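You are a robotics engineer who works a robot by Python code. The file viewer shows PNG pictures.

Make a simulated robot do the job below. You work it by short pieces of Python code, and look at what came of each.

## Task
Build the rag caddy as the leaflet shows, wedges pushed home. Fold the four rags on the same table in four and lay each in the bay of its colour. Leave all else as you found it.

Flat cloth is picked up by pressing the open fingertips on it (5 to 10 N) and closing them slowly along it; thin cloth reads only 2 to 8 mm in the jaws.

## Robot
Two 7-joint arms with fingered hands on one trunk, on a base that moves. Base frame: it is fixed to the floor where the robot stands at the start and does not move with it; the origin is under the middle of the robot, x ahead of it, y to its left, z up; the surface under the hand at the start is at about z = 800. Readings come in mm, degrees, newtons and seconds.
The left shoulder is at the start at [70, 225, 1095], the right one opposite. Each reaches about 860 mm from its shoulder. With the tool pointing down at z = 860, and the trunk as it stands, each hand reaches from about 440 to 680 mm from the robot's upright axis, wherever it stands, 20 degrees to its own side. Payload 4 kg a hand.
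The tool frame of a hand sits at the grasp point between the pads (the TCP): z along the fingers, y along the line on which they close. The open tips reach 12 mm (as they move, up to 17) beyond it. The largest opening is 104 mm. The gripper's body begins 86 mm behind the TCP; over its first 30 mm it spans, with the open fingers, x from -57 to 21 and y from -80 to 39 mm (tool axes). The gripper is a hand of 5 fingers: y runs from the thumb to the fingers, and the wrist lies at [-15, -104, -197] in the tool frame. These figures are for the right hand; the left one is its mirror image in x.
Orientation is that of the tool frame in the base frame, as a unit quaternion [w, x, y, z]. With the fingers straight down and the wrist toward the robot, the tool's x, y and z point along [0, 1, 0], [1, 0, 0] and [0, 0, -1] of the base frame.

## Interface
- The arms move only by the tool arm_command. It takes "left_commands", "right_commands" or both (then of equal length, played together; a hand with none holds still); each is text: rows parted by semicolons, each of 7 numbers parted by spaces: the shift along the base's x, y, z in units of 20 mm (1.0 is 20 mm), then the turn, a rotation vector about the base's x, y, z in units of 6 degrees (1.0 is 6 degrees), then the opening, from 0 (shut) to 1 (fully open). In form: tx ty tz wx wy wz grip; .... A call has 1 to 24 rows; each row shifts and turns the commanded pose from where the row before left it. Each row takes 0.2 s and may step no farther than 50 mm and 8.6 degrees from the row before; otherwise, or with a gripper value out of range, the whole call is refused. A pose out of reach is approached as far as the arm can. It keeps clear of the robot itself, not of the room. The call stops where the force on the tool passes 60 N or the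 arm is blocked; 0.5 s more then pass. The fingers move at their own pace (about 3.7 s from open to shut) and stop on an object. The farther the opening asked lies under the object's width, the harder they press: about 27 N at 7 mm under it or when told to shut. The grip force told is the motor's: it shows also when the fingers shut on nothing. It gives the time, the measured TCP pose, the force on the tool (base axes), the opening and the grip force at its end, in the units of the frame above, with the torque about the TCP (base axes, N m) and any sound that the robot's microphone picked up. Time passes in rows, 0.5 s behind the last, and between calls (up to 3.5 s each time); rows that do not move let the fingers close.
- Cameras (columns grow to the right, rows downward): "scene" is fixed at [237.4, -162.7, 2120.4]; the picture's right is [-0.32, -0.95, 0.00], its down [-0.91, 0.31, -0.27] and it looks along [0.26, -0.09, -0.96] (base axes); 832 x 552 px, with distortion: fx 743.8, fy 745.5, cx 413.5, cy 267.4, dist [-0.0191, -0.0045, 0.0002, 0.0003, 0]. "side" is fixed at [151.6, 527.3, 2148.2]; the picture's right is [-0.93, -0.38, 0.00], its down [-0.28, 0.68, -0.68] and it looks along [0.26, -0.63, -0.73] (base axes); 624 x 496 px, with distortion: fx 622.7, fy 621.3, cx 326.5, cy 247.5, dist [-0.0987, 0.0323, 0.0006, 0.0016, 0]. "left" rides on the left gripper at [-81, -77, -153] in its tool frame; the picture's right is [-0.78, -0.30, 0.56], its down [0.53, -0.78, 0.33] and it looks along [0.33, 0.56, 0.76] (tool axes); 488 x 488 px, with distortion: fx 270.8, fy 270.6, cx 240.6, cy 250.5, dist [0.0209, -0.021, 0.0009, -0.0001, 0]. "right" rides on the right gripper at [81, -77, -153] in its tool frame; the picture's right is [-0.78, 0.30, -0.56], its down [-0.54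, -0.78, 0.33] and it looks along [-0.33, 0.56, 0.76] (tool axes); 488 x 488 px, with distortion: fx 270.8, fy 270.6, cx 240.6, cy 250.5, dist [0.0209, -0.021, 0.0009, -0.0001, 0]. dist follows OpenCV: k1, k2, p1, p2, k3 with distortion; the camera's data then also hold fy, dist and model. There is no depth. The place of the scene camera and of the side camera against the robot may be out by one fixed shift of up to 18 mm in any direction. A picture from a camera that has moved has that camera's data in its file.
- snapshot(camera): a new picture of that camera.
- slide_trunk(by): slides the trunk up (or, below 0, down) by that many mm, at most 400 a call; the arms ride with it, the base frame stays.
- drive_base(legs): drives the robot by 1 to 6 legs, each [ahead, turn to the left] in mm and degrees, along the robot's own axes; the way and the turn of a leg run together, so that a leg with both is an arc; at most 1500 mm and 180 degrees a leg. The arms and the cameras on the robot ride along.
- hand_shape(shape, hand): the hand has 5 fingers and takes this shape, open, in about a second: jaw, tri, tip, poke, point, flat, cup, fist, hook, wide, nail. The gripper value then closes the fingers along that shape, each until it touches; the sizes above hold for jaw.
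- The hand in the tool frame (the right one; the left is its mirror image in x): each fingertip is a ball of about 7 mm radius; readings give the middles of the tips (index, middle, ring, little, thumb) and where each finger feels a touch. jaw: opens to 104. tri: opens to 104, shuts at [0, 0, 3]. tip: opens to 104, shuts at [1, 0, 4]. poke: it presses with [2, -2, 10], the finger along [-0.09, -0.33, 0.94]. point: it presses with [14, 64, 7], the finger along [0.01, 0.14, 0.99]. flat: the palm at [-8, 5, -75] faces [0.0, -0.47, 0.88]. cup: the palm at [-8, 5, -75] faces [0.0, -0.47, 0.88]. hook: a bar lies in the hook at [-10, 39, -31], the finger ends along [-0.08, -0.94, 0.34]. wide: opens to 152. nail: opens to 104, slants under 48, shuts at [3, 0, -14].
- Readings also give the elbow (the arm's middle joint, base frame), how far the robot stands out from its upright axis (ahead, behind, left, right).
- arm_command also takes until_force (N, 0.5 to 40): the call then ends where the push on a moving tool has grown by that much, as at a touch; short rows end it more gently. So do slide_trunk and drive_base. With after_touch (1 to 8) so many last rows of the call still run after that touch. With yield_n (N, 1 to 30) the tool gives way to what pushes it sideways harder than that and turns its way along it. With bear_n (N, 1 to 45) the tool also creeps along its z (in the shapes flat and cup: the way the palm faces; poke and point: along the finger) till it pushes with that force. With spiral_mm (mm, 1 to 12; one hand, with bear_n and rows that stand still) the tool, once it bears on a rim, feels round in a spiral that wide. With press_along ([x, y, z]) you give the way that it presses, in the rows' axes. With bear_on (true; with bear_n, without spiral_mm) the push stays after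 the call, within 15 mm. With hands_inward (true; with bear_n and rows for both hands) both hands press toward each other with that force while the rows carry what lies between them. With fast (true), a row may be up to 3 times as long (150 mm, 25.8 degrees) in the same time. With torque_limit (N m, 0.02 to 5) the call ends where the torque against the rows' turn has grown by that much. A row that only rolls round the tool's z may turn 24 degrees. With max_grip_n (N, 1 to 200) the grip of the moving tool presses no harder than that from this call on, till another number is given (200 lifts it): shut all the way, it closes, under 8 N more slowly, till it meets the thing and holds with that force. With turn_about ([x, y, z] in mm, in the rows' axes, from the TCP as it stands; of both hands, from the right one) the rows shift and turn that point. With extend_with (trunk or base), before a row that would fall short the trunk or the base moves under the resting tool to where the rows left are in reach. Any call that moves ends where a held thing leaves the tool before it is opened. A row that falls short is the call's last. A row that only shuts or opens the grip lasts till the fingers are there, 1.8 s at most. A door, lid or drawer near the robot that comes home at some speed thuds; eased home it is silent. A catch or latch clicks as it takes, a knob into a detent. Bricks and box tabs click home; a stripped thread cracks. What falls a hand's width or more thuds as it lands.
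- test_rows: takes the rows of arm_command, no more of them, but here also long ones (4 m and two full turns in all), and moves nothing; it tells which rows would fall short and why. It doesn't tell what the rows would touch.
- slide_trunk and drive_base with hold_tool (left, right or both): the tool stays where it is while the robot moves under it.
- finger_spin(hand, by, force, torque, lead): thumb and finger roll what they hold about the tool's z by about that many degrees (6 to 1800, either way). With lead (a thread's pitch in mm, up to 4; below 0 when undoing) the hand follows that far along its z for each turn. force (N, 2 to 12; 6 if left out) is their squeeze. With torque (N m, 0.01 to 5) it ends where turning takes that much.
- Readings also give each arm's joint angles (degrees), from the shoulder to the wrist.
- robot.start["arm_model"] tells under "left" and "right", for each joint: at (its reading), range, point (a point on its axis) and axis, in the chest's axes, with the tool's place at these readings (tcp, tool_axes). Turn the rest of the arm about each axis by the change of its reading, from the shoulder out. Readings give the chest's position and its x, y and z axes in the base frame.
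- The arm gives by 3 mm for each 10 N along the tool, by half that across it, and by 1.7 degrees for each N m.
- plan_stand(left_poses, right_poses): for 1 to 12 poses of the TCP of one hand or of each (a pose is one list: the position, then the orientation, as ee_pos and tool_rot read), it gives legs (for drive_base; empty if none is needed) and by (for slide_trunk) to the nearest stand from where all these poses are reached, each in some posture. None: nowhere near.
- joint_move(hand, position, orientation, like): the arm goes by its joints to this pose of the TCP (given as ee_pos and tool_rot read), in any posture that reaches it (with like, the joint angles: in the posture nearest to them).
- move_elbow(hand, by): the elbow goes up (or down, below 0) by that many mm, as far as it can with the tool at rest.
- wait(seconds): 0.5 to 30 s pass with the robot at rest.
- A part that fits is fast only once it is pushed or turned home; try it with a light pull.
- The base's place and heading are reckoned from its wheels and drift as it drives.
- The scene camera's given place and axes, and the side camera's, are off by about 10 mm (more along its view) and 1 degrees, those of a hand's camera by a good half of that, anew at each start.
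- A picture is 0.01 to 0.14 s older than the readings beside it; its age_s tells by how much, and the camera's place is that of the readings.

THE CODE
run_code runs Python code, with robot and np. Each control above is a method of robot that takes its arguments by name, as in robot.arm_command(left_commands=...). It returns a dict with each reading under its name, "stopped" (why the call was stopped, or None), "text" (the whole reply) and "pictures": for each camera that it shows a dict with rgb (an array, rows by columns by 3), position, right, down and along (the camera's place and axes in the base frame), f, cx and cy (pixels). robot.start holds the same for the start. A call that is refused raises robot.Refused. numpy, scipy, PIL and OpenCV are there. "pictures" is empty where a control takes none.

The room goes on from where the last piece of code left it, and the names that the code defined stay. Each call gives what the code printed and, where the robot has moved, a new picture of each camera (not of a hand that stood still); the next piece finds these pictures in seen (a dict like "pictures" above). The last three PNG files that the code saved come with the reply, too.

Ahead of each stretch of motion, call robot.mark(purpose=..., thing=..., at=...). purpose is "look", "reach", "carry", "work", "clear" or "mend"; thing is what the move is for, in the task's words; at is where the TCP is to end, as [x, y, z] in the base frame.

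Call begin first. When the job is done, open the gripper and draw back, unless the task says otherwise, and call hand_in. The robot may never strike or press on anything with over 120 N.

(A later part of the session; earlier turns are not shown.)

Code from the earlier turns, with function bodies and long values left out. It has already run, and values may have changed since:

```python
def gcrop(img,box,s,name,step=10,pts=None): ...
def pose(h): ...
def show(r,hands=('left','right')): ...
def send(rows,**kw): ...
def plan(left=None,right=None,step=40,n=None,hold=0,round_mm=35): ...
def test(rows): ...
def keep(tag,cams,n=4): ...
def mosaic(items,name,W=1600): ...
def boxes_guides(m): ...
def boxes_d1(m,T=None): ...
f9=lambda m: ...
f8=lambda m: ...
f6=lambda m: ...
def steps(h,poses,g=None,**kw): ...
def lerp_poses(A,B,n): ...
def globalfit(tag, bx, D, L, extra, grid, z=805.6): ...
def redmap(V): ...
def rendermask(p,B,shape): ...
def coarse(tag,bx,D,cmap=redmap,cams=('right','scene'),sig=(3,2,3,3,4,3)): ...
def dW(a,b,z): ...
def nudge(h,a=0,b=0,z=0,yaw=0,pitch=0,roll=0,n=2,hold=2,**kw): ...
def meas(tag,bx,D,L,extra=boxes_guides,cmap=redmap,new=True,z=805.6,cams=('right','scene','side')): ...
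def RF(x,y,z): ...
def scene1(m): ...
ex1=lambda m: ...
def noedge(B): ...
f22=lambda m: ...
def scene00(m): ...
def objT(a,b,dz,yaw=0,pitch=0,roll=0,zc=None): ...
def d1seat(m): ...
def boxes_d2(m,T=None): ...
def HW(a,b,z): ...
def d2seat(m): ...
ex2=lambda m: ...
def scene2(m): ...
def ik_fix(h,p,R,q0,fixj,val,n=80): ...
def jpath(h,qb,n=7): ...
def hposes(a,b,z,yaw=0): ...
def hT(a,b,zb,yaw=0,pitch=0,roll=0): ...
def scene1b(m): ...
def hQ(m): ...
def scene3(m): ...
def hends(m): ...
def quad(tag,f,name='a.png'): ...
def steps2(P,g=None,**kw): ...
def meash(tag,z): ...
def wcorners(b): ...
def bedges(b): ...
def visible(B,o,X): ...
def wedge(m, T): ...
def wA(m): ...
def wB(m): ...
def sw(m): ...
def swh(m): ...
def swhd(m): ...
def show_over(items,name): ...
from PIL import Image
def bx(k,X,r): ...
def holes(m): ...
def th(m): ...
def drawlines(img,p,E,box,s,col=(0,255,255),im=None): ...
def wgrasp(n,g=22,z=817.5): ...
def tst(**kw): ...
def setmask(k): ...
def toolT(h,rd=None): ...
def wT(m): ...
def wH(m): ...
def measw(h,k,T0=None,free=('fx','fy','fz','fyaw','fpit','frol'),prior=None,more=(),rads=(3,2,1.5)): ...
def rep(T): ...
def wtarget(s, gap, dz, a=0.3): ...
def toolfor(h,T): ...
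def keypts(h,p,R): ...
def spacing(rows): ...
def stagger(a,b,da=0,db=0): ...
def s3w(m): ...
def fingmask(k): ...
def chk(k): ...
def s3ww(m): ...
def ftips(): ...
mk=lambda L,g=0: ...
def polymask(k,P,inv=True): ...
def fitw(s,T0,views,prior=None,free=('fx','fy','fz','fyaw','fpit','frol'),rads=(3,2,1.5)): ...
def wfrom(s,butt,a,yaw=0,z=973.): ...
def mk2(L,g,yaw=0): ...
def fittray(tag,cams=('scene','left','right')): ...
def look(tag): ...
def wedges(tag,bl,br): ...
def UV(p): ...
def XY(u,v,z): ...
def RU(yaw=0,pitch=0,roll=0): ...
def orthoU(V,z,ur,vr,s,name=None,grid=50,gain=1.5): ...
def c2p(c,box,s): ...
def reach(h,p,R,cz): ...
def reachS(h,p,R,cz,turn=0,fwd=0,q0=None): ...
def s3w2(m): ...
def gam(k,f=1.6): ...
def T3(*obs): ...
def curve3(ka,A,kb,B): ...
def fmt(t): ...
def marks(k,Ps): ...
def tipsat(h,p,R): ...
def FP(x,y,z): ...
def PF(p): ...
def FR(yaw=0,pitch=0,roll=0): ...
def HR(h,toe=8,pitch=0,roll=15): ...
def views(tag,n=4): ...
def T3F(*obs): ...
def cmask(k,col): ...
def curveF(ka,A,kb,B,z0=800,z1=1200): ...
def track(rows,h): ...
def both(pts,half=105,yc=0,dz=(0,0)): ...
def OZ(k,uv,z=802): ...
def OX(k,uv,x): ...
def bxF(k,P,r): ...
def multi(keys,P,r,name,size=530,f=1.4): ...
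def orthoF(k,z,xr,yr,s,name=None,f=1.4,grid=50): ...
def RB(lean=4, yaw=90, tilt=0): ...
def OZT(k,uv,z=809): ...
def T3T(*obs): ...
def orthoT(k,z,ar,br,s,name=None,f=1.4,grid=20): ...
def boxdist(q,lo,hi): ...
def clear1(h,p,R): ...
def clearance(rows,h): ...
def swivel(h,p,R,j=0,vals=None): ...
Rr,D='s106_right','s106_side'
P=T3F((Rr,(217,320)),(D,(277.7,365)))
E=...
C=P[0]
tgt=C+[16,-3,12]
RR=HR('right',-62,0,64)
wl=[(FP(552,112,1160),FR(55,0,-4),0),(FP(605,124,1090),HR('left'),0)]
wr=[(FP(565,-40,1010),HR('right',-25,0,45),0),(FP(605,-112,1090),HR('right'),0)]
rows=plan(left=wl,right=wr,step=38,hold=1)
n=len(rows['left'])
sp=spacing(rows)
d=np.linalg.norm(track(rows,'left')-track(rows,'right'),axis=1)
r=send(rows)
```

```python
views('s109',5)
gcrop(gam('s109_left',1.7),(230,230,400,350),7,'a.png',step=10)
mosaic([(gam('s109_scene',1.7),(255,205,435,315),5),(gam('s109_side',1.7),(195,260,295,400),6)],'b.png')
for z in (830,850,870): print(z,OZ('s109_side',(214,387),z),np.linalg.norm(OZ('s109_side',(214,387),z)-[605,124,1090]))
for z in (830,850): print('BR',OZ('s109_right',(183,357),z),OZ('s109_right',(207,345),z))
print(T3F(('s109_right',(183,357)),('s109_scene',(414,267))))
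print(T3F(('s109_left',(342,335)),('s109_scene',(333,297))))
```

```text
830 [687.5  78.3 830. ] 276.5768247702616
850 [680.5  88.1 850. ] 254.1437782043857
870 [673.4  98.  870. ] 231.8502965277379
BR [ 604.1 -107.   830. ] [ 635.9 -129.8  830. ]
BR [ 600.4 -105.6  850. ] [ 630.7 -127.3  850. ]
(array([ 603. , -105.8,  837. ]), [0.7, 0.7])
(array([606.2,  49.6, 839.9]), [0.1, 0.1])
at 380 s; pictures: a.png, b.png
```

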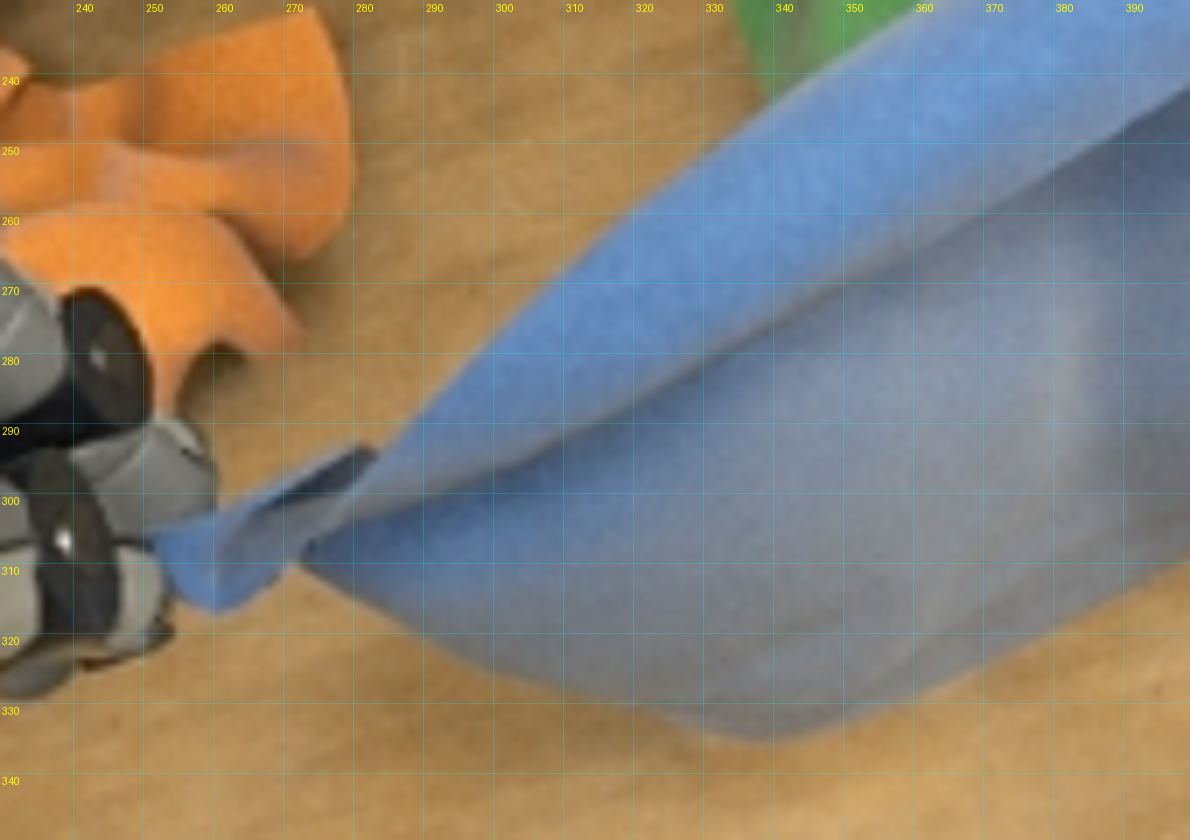

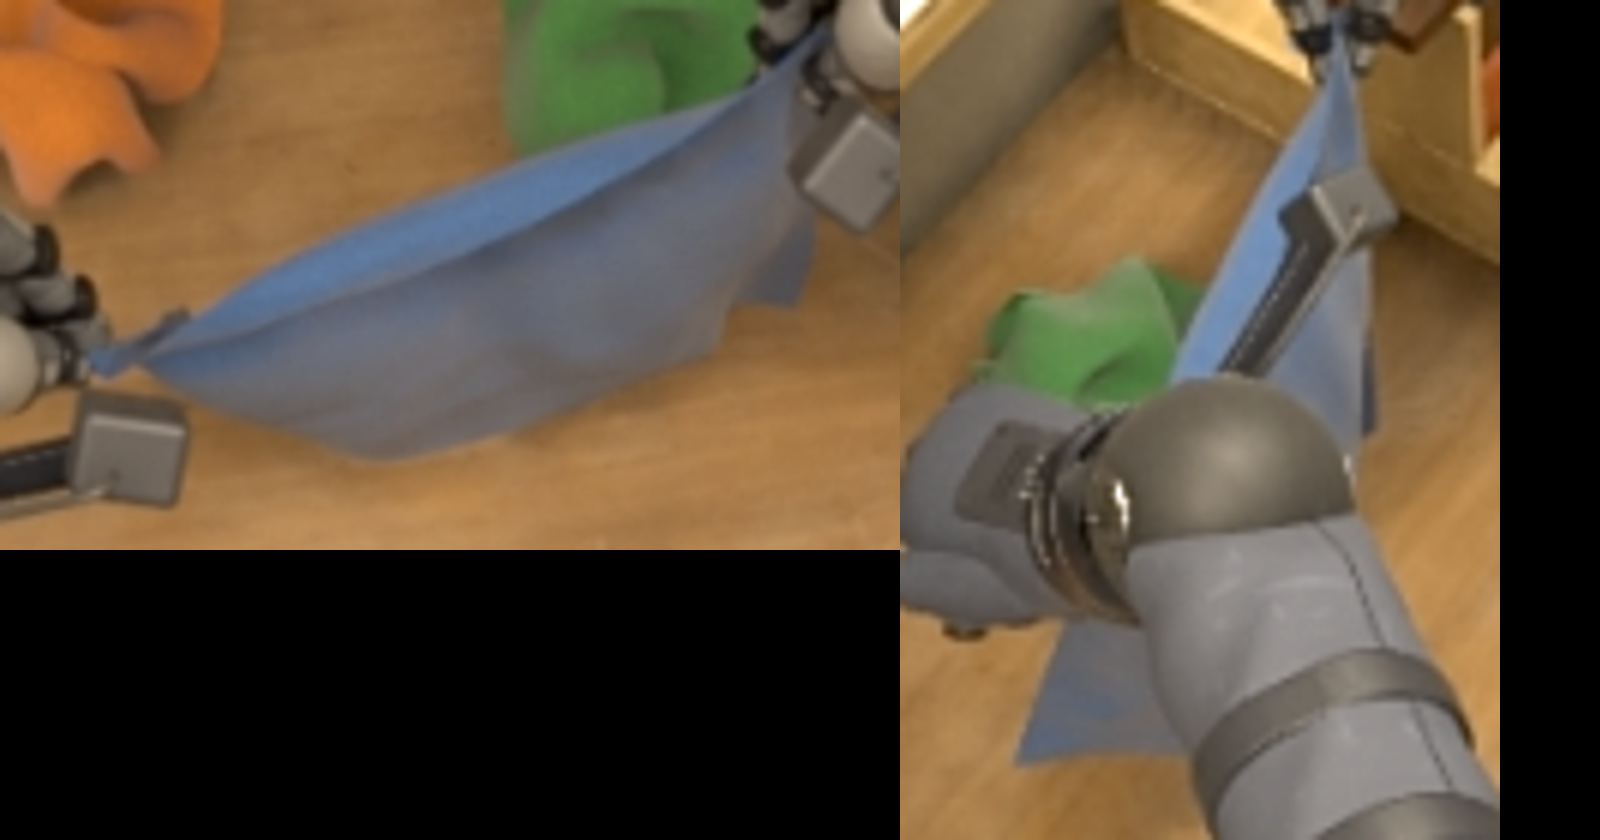

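```python
wl,wr=both([(582,1046,0),(535,1018,0),(445,930,0)],half=118,yc=6,dz=(0,0))
rows=plan(left=wl,right=wr,step=20,hold=1,round_mm=20); n=len(rows['left'])
print(n,fmt(test(rows))); sp=spacing(rows); print(min(sp),min(clearance(rows,'right')))
robot.mark(purpose='work',thing='blue rag',at=list(map(float,FP(445,124,930))))
r=send(rows); show(r)
views('s110',3)
mosaic([(gam('s110_left',1.4),(128,100,488,460),2.2),(gam('s110_right',1.4),(0,100,360,460),2.2)],'a.png')
```

```text
14 every row is in reach
180 (94, 2, 1)
t 383.1 stopped: None
  left [412.6, -52.2, 929.7] ypr [ -3.5   0.2 -15. ] F [-0.3, -0.4, -1.1] M [-0.08, 0.05, 0.05] w 0.0 gf 27.0 q [ 113.   54. -123.  135.   50.  -50.   94.] el [207.0, 292.0, 1221.0]
  right [430.9, -287.8, 930.1] ypr [12.6  0.2 15.2] F [-1.0, -1.4, -1.0] M [0.44, -0.01, 0.14] w 0.0 gf 26.3 q [ 42.  46. -44. 134.  45. -86.  62.] el [256.0, -641.0, 983.0]
  > left joints allow a turn about the tool's z of: [30.0, -140.0]
  > right joints allow a turn about the tool's z of: [100.0, -230.0]
at 383 s; pictures: scene, right, left, side, a.png
```

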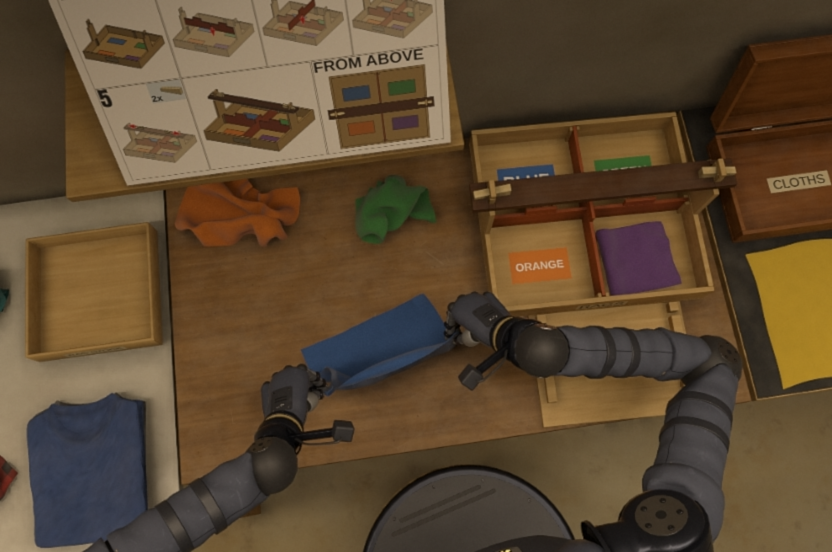

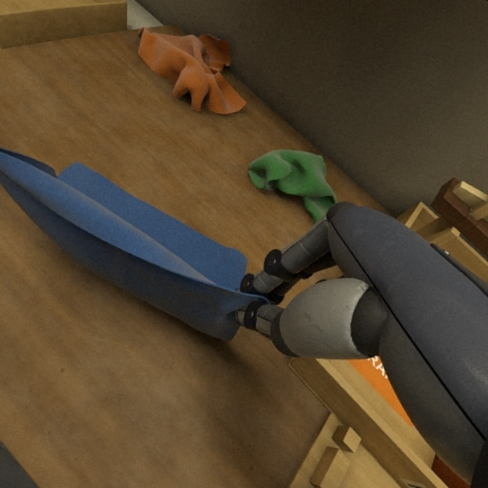

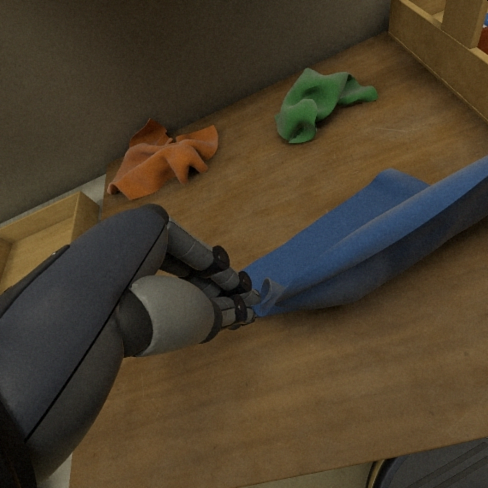

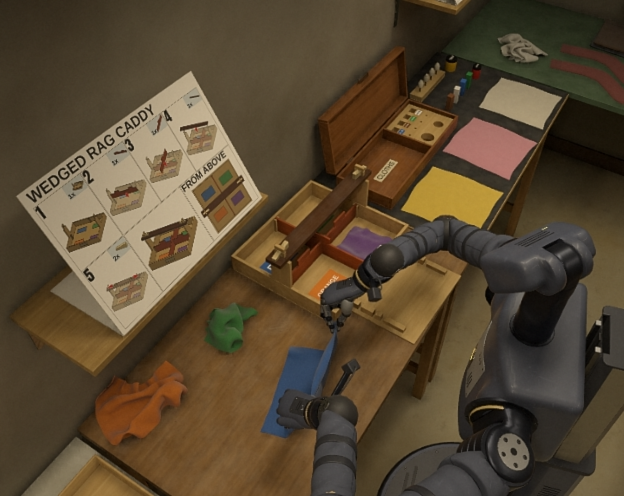

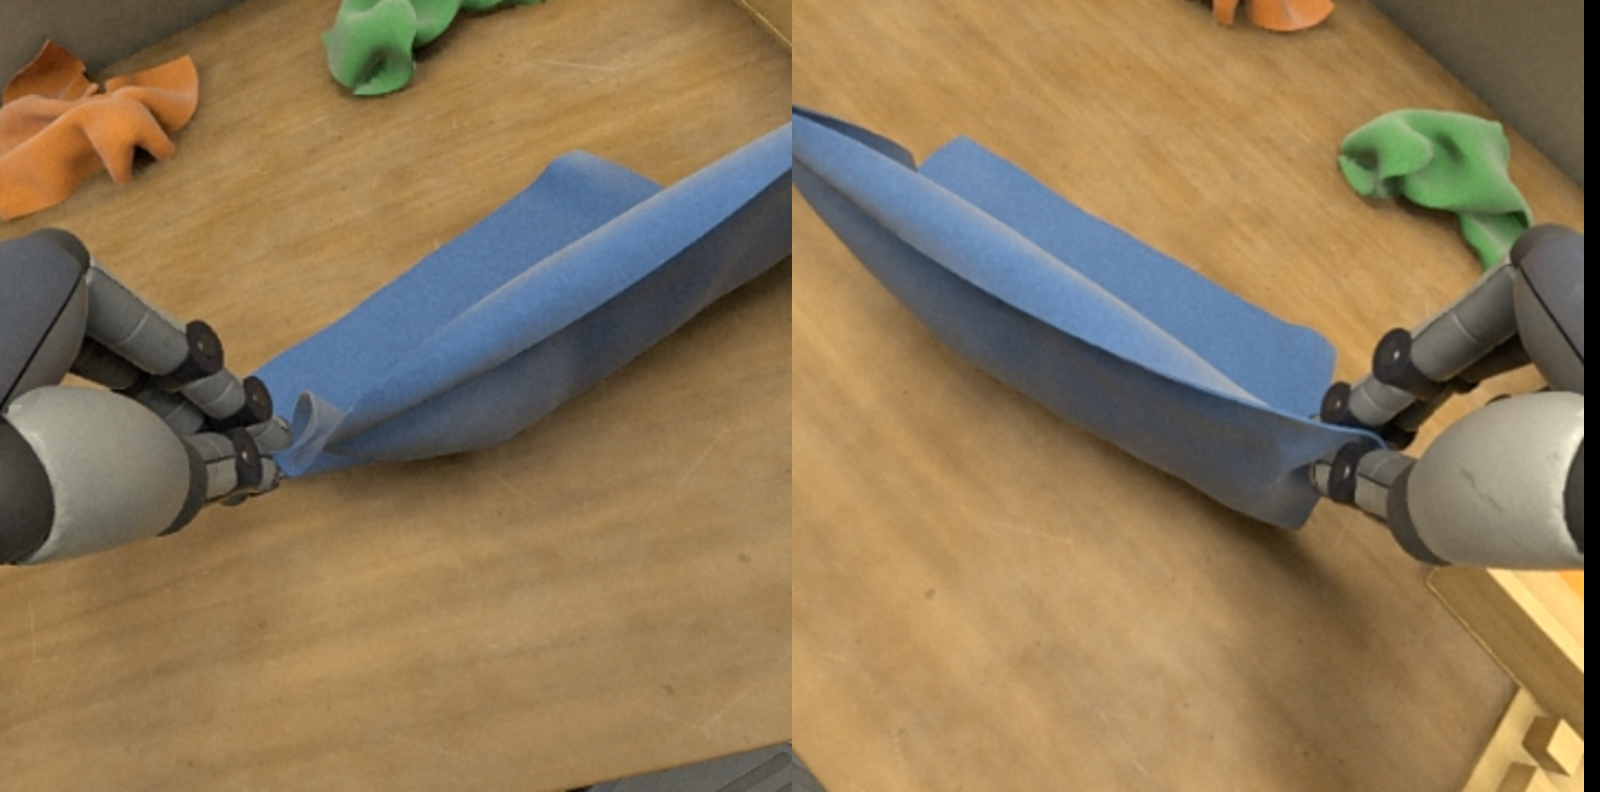

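```python
views('s110',8)
ims=[orthoF(k,803,(400,590),(-170,170),2.35,grid=20,f=1.7) for k in ('s110_scene','s110_side','s110_right','s110_left')]
Image.fromarray(np.vstack([np.hstack(ims[:2]),np.hstack(ims[2:])])).save('a.png')
mosaic([(gam('s110_left',1.9),(350,150,450,220),8),(gam('s110_right',1.9),(180,225,280,355),6),(gam('s110_side',1.9),(275,325,345,400),8),(gam('s110_scene',1.9),(400,280,470,355),8)],'b.png')
```

```text
at 383 s; pictures: a.png, b.png
```

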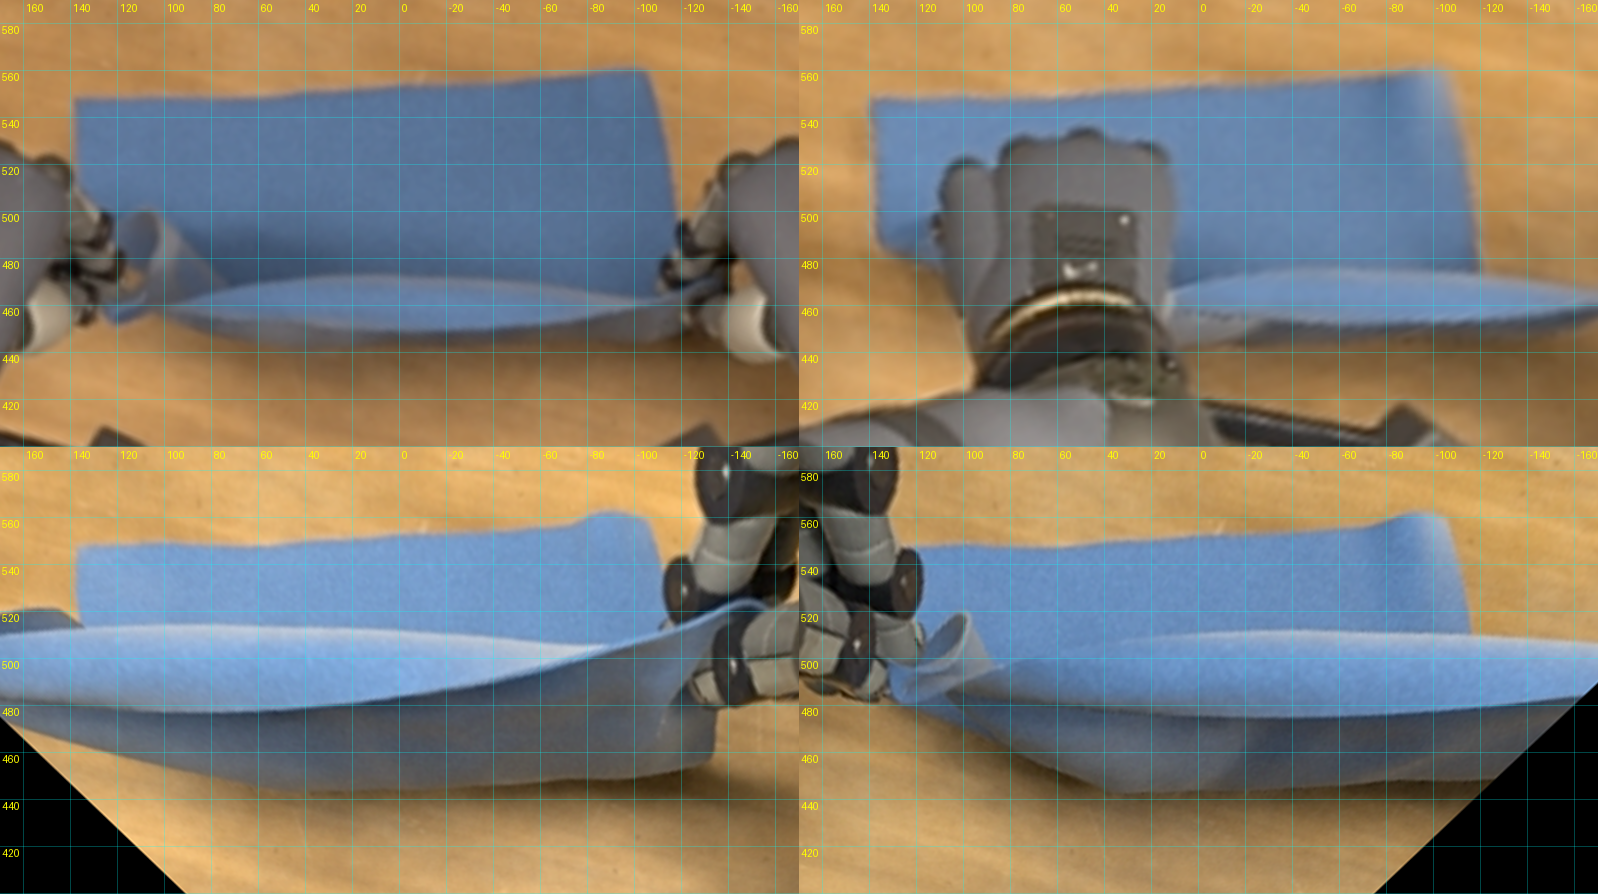

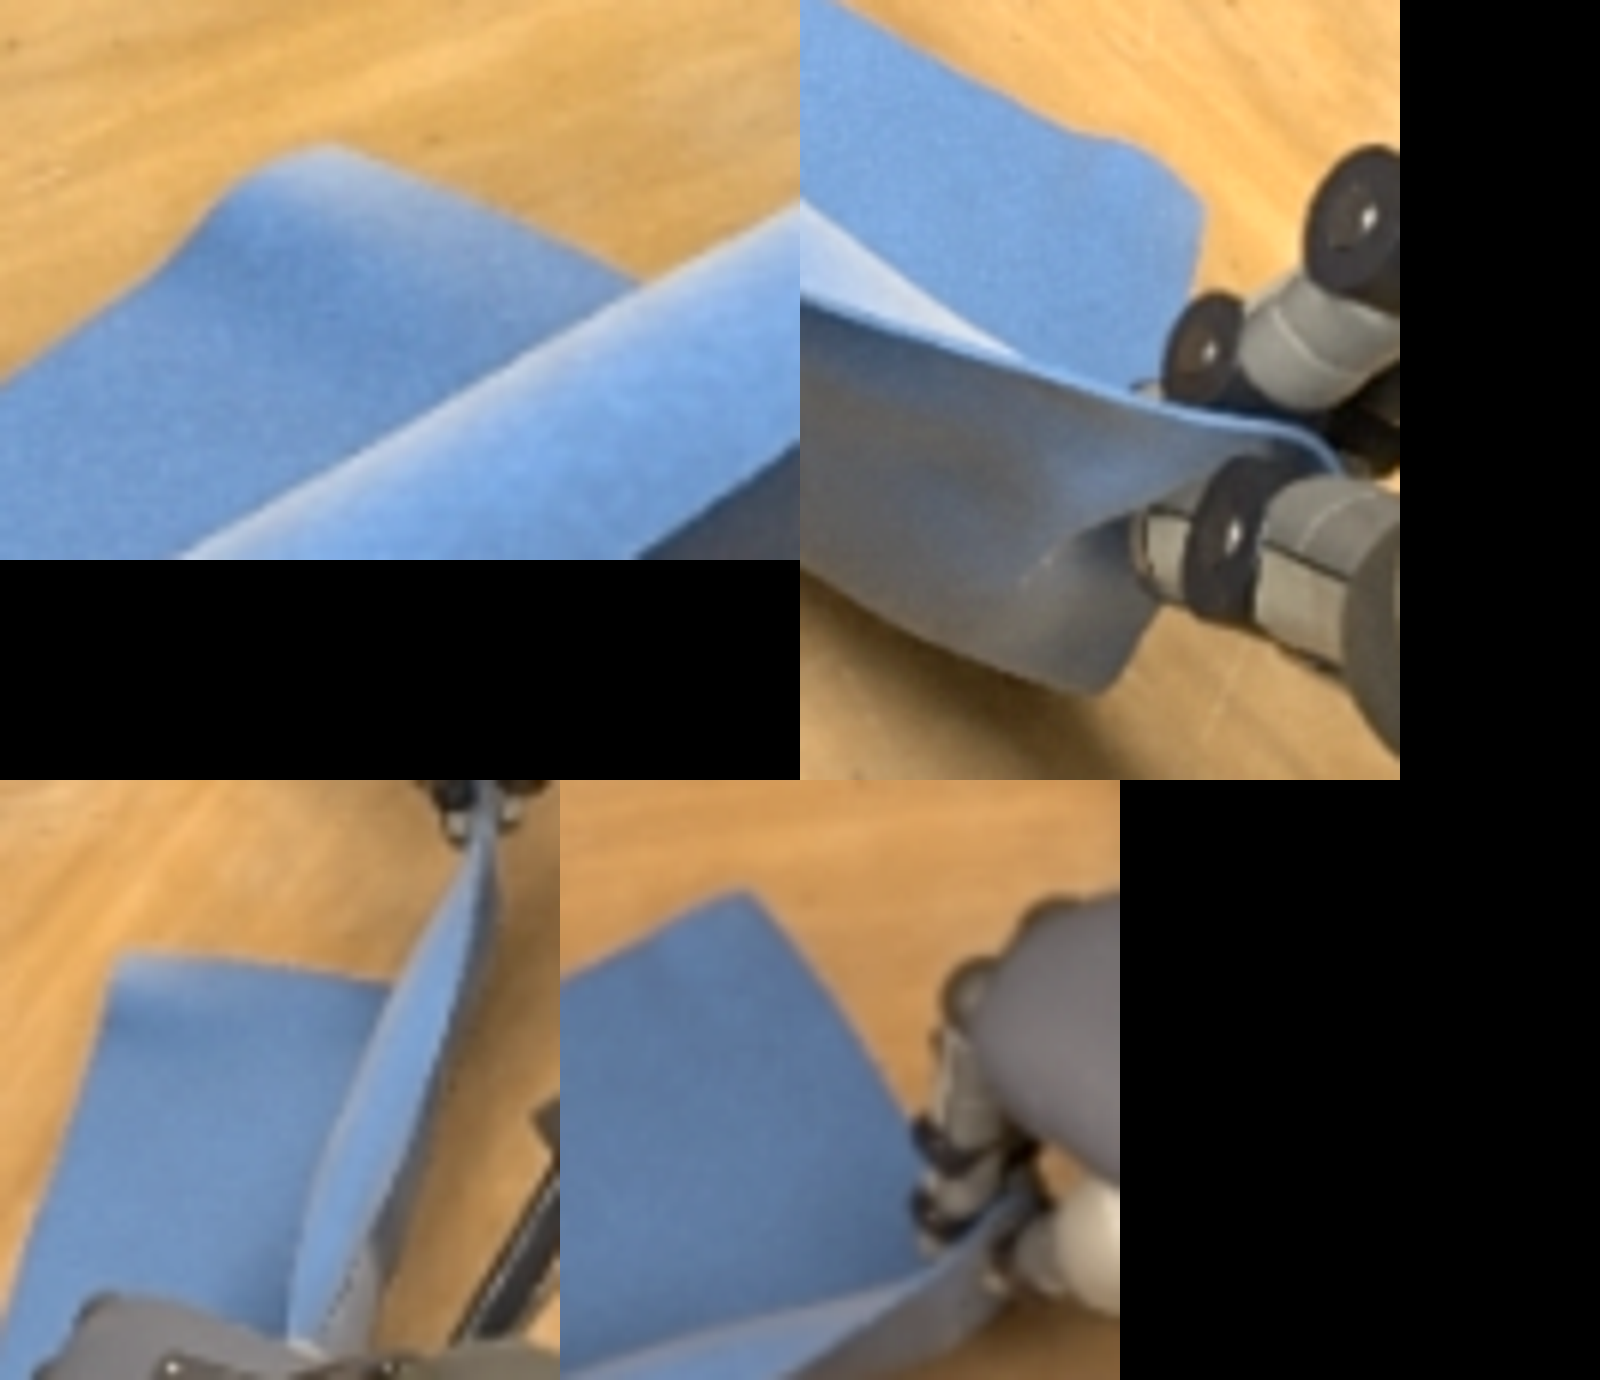

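```python
wl=[(FP(462,127,905),HR('left',8,6,15),0),(FP(505,131,862),HR('left',8,15,15),0),(FP(540,134,824),HR('left',8,24,15),0)]
wr=[(FP(463,-110,903),HR('right',8,6,15),0),(FP(506,-106,860),HR('right',8,15,15),0),(FP(542,-104,822),HR('right',8,24,15),0)]
rows=plan(left=wl,right=wr,step=20,hold=1,round_mm=30); n=len(rows['left'])
print(n,fmt(test(rows))); sp=spacing(rows); print(min(sp),min(clearance(rows,'right')))
d=np.linalg.norm(track(rows,'left')-track(rows,'right'),axis=1);print(d.max())
robot.mark(purpose='work',thing='blue rag',at=list(map(float,FP(540,134,824))))
r=send(rows); show(r)
views('s111',4)
mosaic([(gam('s111_left',1.5),(128,130,488,488),2.2),(gam('s111_right',1.5),(0,130,360,488),2.2)],'a.png')
ims=[orthoF(k,806,(400,590),(-170,170),2.35,grid=20,f=1.7) for k in ('s111_scene','s111_side','s111_right','s111_left')]
Image.fromarray(np.vstack([np.hstack(ims[:2]),np.hstack(ims[2:])])).save('b.png')
```

```text
10 every row is in reach
161 (61, 9, 8)
238.0168061293152
t 385.7 stopped: None
  left [508.0, -35.9, 824.1] ypr [ -4.2  23.8 -15.1] F [-2.1, -1.6, -0.5] M [-0.11, -0.2, 0.1] w 0.0 gf 27.0 q [  97.   37. -121.   92.   94.  -44.   52.] el [292.0, 223.0, 1176.0]
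  right [527.4, -272.4, 822.0] ypr [12.3 23.9 14.8] F [-1.4, -2.8, 1.2] M [0.32, -0.25, -0.04] w 0.0 gf 27.5 q [ 50.  29. -51.  91.  56. -86.  44.] el [310.0, -558.0, 970.0]
  > left joints allow a turn about the tool's z of: [110.0, -130.0]
  > right joints allow a turn about the tool's z of: [120.0, -110.0]
at 386 s; pictures: scene, right, left, side, a.png, b.png
```

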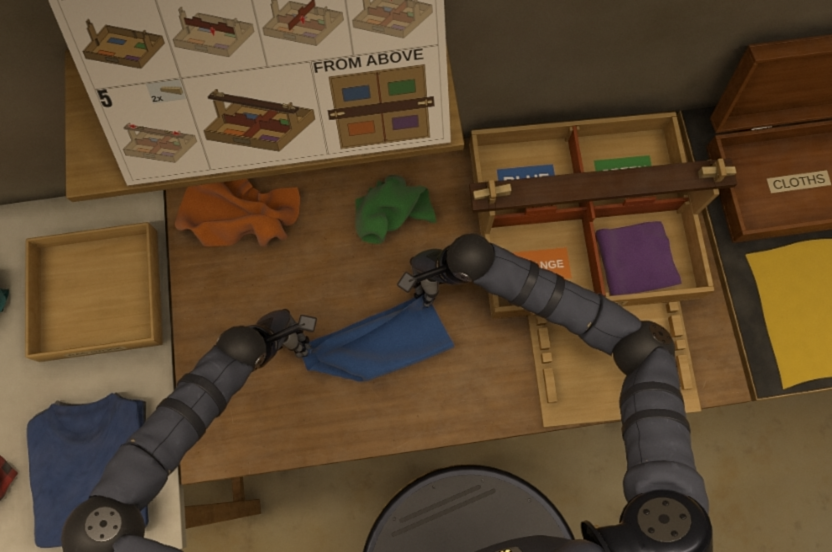

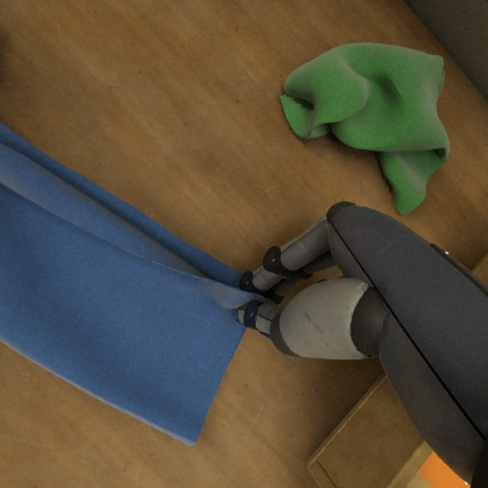

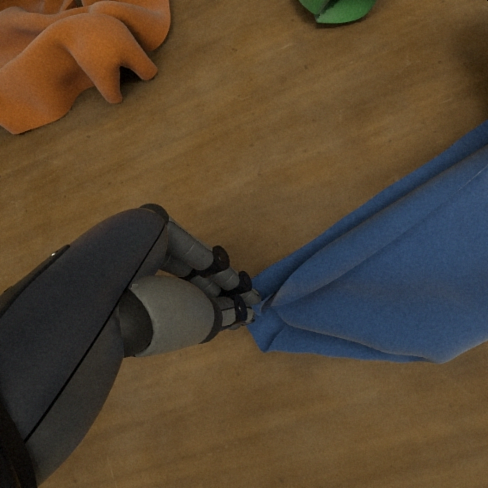

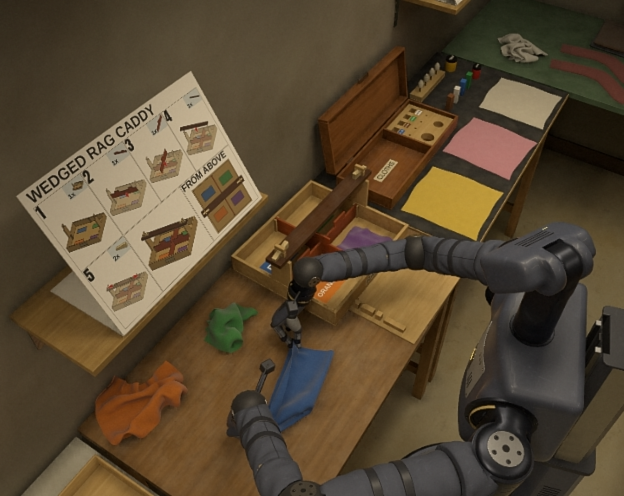

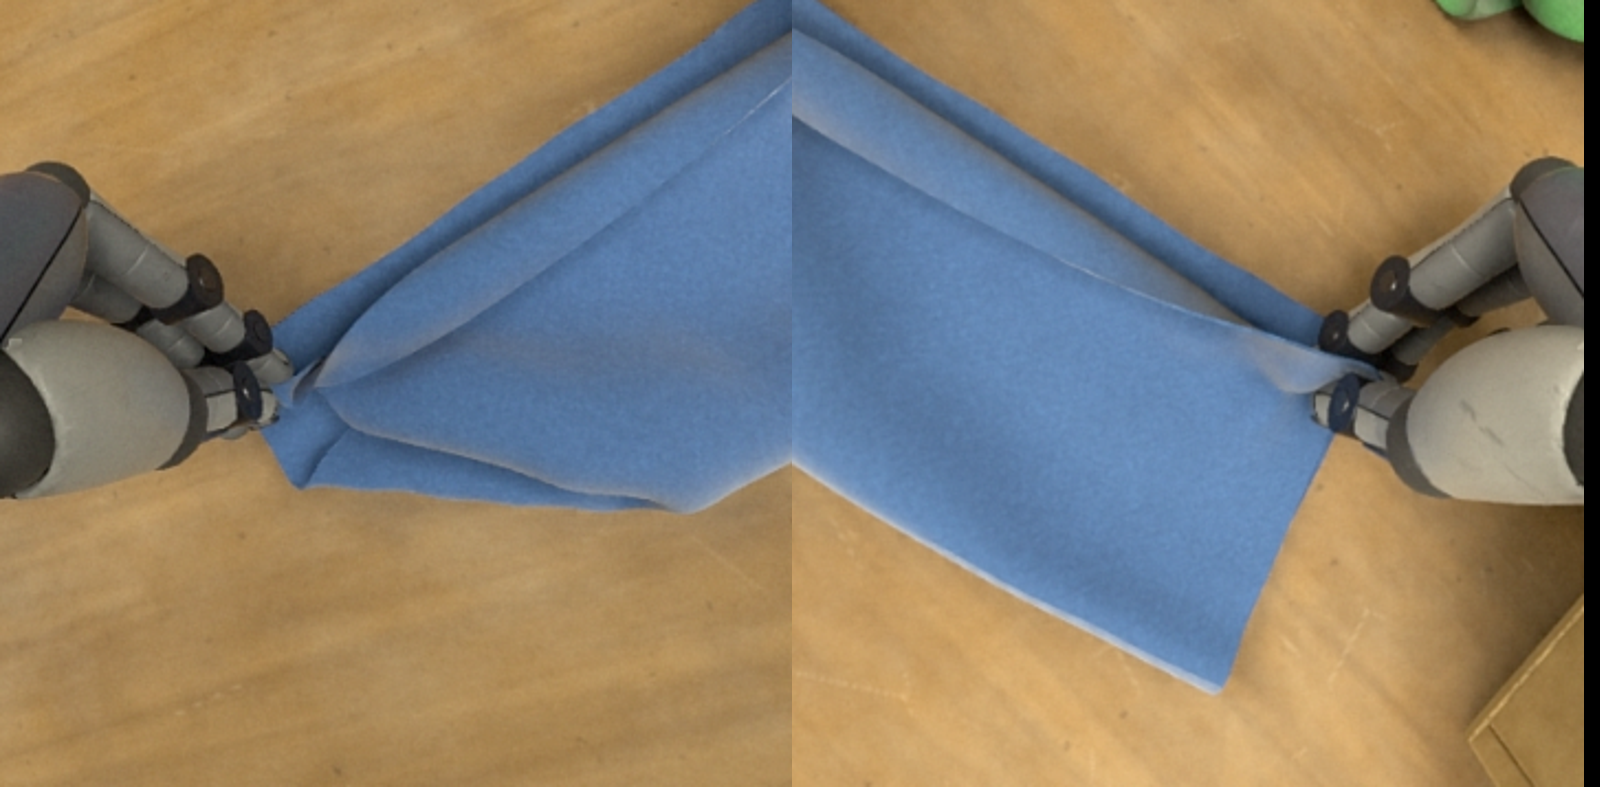

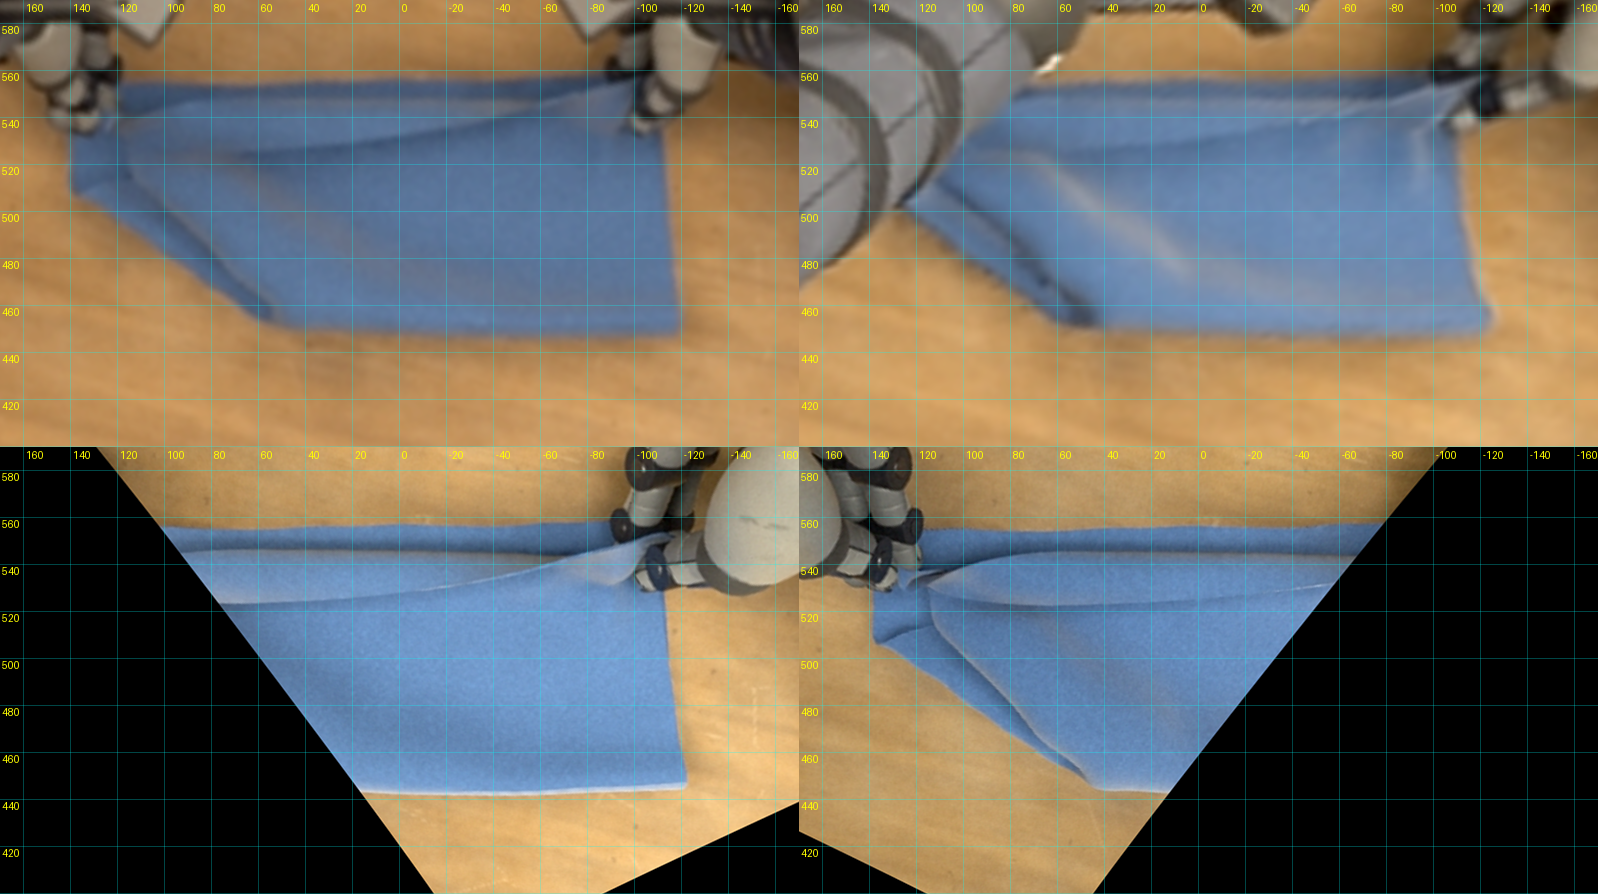

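```python
wl=[(FP(512,137,892),FR(15,12,-10),0),(FP(465,140,955),FR(45,0,-5),0),(FP(428,141,962),FR(60,0,0),0)]
wr=[(FP(510,-101,880),HR('right',8,14,15),0),(FP(465,-98,935),HR('right',8,4,15),0),(FP(432,-97,948),HR('right',8,0,15),0)]
rows=plan(left=wl,right=wr,step=30,hold=1,round_mm=30); n=len(rows['left'])
print(n,fmt(test(rows))); sp=spacing(rows); print(sp,min(clearance(rows,'right')))
d=np.linalg.norm(track(rows,'left')-track(rows,'right'),axis=1);print(d.max())
```

```text
16 every row is in reach
[159, 155, 151, 147, 143, 138, 132, 128, 124, 123, 123, 127, 128, 130, 132, 132] (63, 9, 8)
239.07102859042487
at 386 s; pictures: scene, side
```

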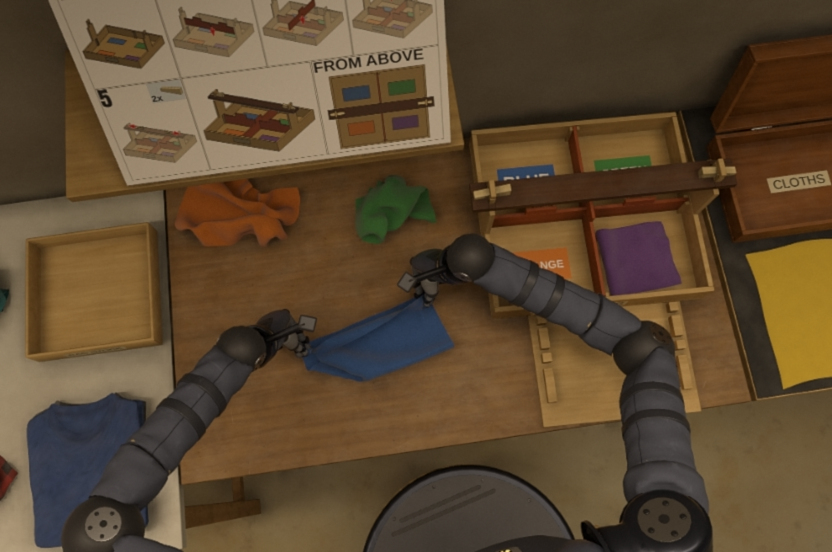

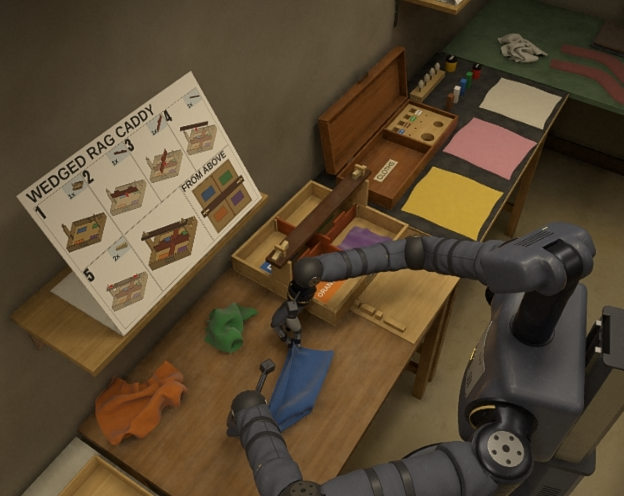

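```python
robot.mark(purpose='mend',thing='blue rag',at=list(map(float,FP(428,141,962))))
r=send(rows); show(r)
views('s112',4)
mosaic([(gam('s112_left',1.5),(128,130,488,488),2.2),(gam('s112_right',1.5),(0,100,360,460),2.2)],'a.png')
ims=[orthoF(k,803,(400,590),(-170,170),2.35,grid=20,f=1.7) for k in ('s112_scene','s112_side','s112_right','s112_left')]
Image.fromarray(np.vstack([np.hstack(ims[:2]),np.hstack(ims[2:])])).save('b.png')
```

```text
t 389.1 stopped: None
  left [395.1, -36.8, 961.7] ypr [64.3  0.   0. ] F [-0.8, -2.8, 0.0] M [0.03, -0.08, -0.05] w 0.0 gf 26.8 q [ 118.   23. -117.  124.   88.  -97.  154.] el [300.0, 154.0, 1292.0]
  right [417.2, -273.4, 948.2] ypr [11.8  0.4 15.2] F [0.7, -1.6, -2.0] M [0.6, 0.17, 0.14] w 0.0 gf 27.1 q [ 46.  42. -45. 137.  46. -92.  67.] el [273.0, -625.0, 985.0]
  > left joints allow a turn about the tool's z of: [310.0, -50.0]
  > right joints allow a turn about the tool's z of: [90.0, -240.0]
at 389 s; pictures: scene, right, left, side, a.png, b.png
```

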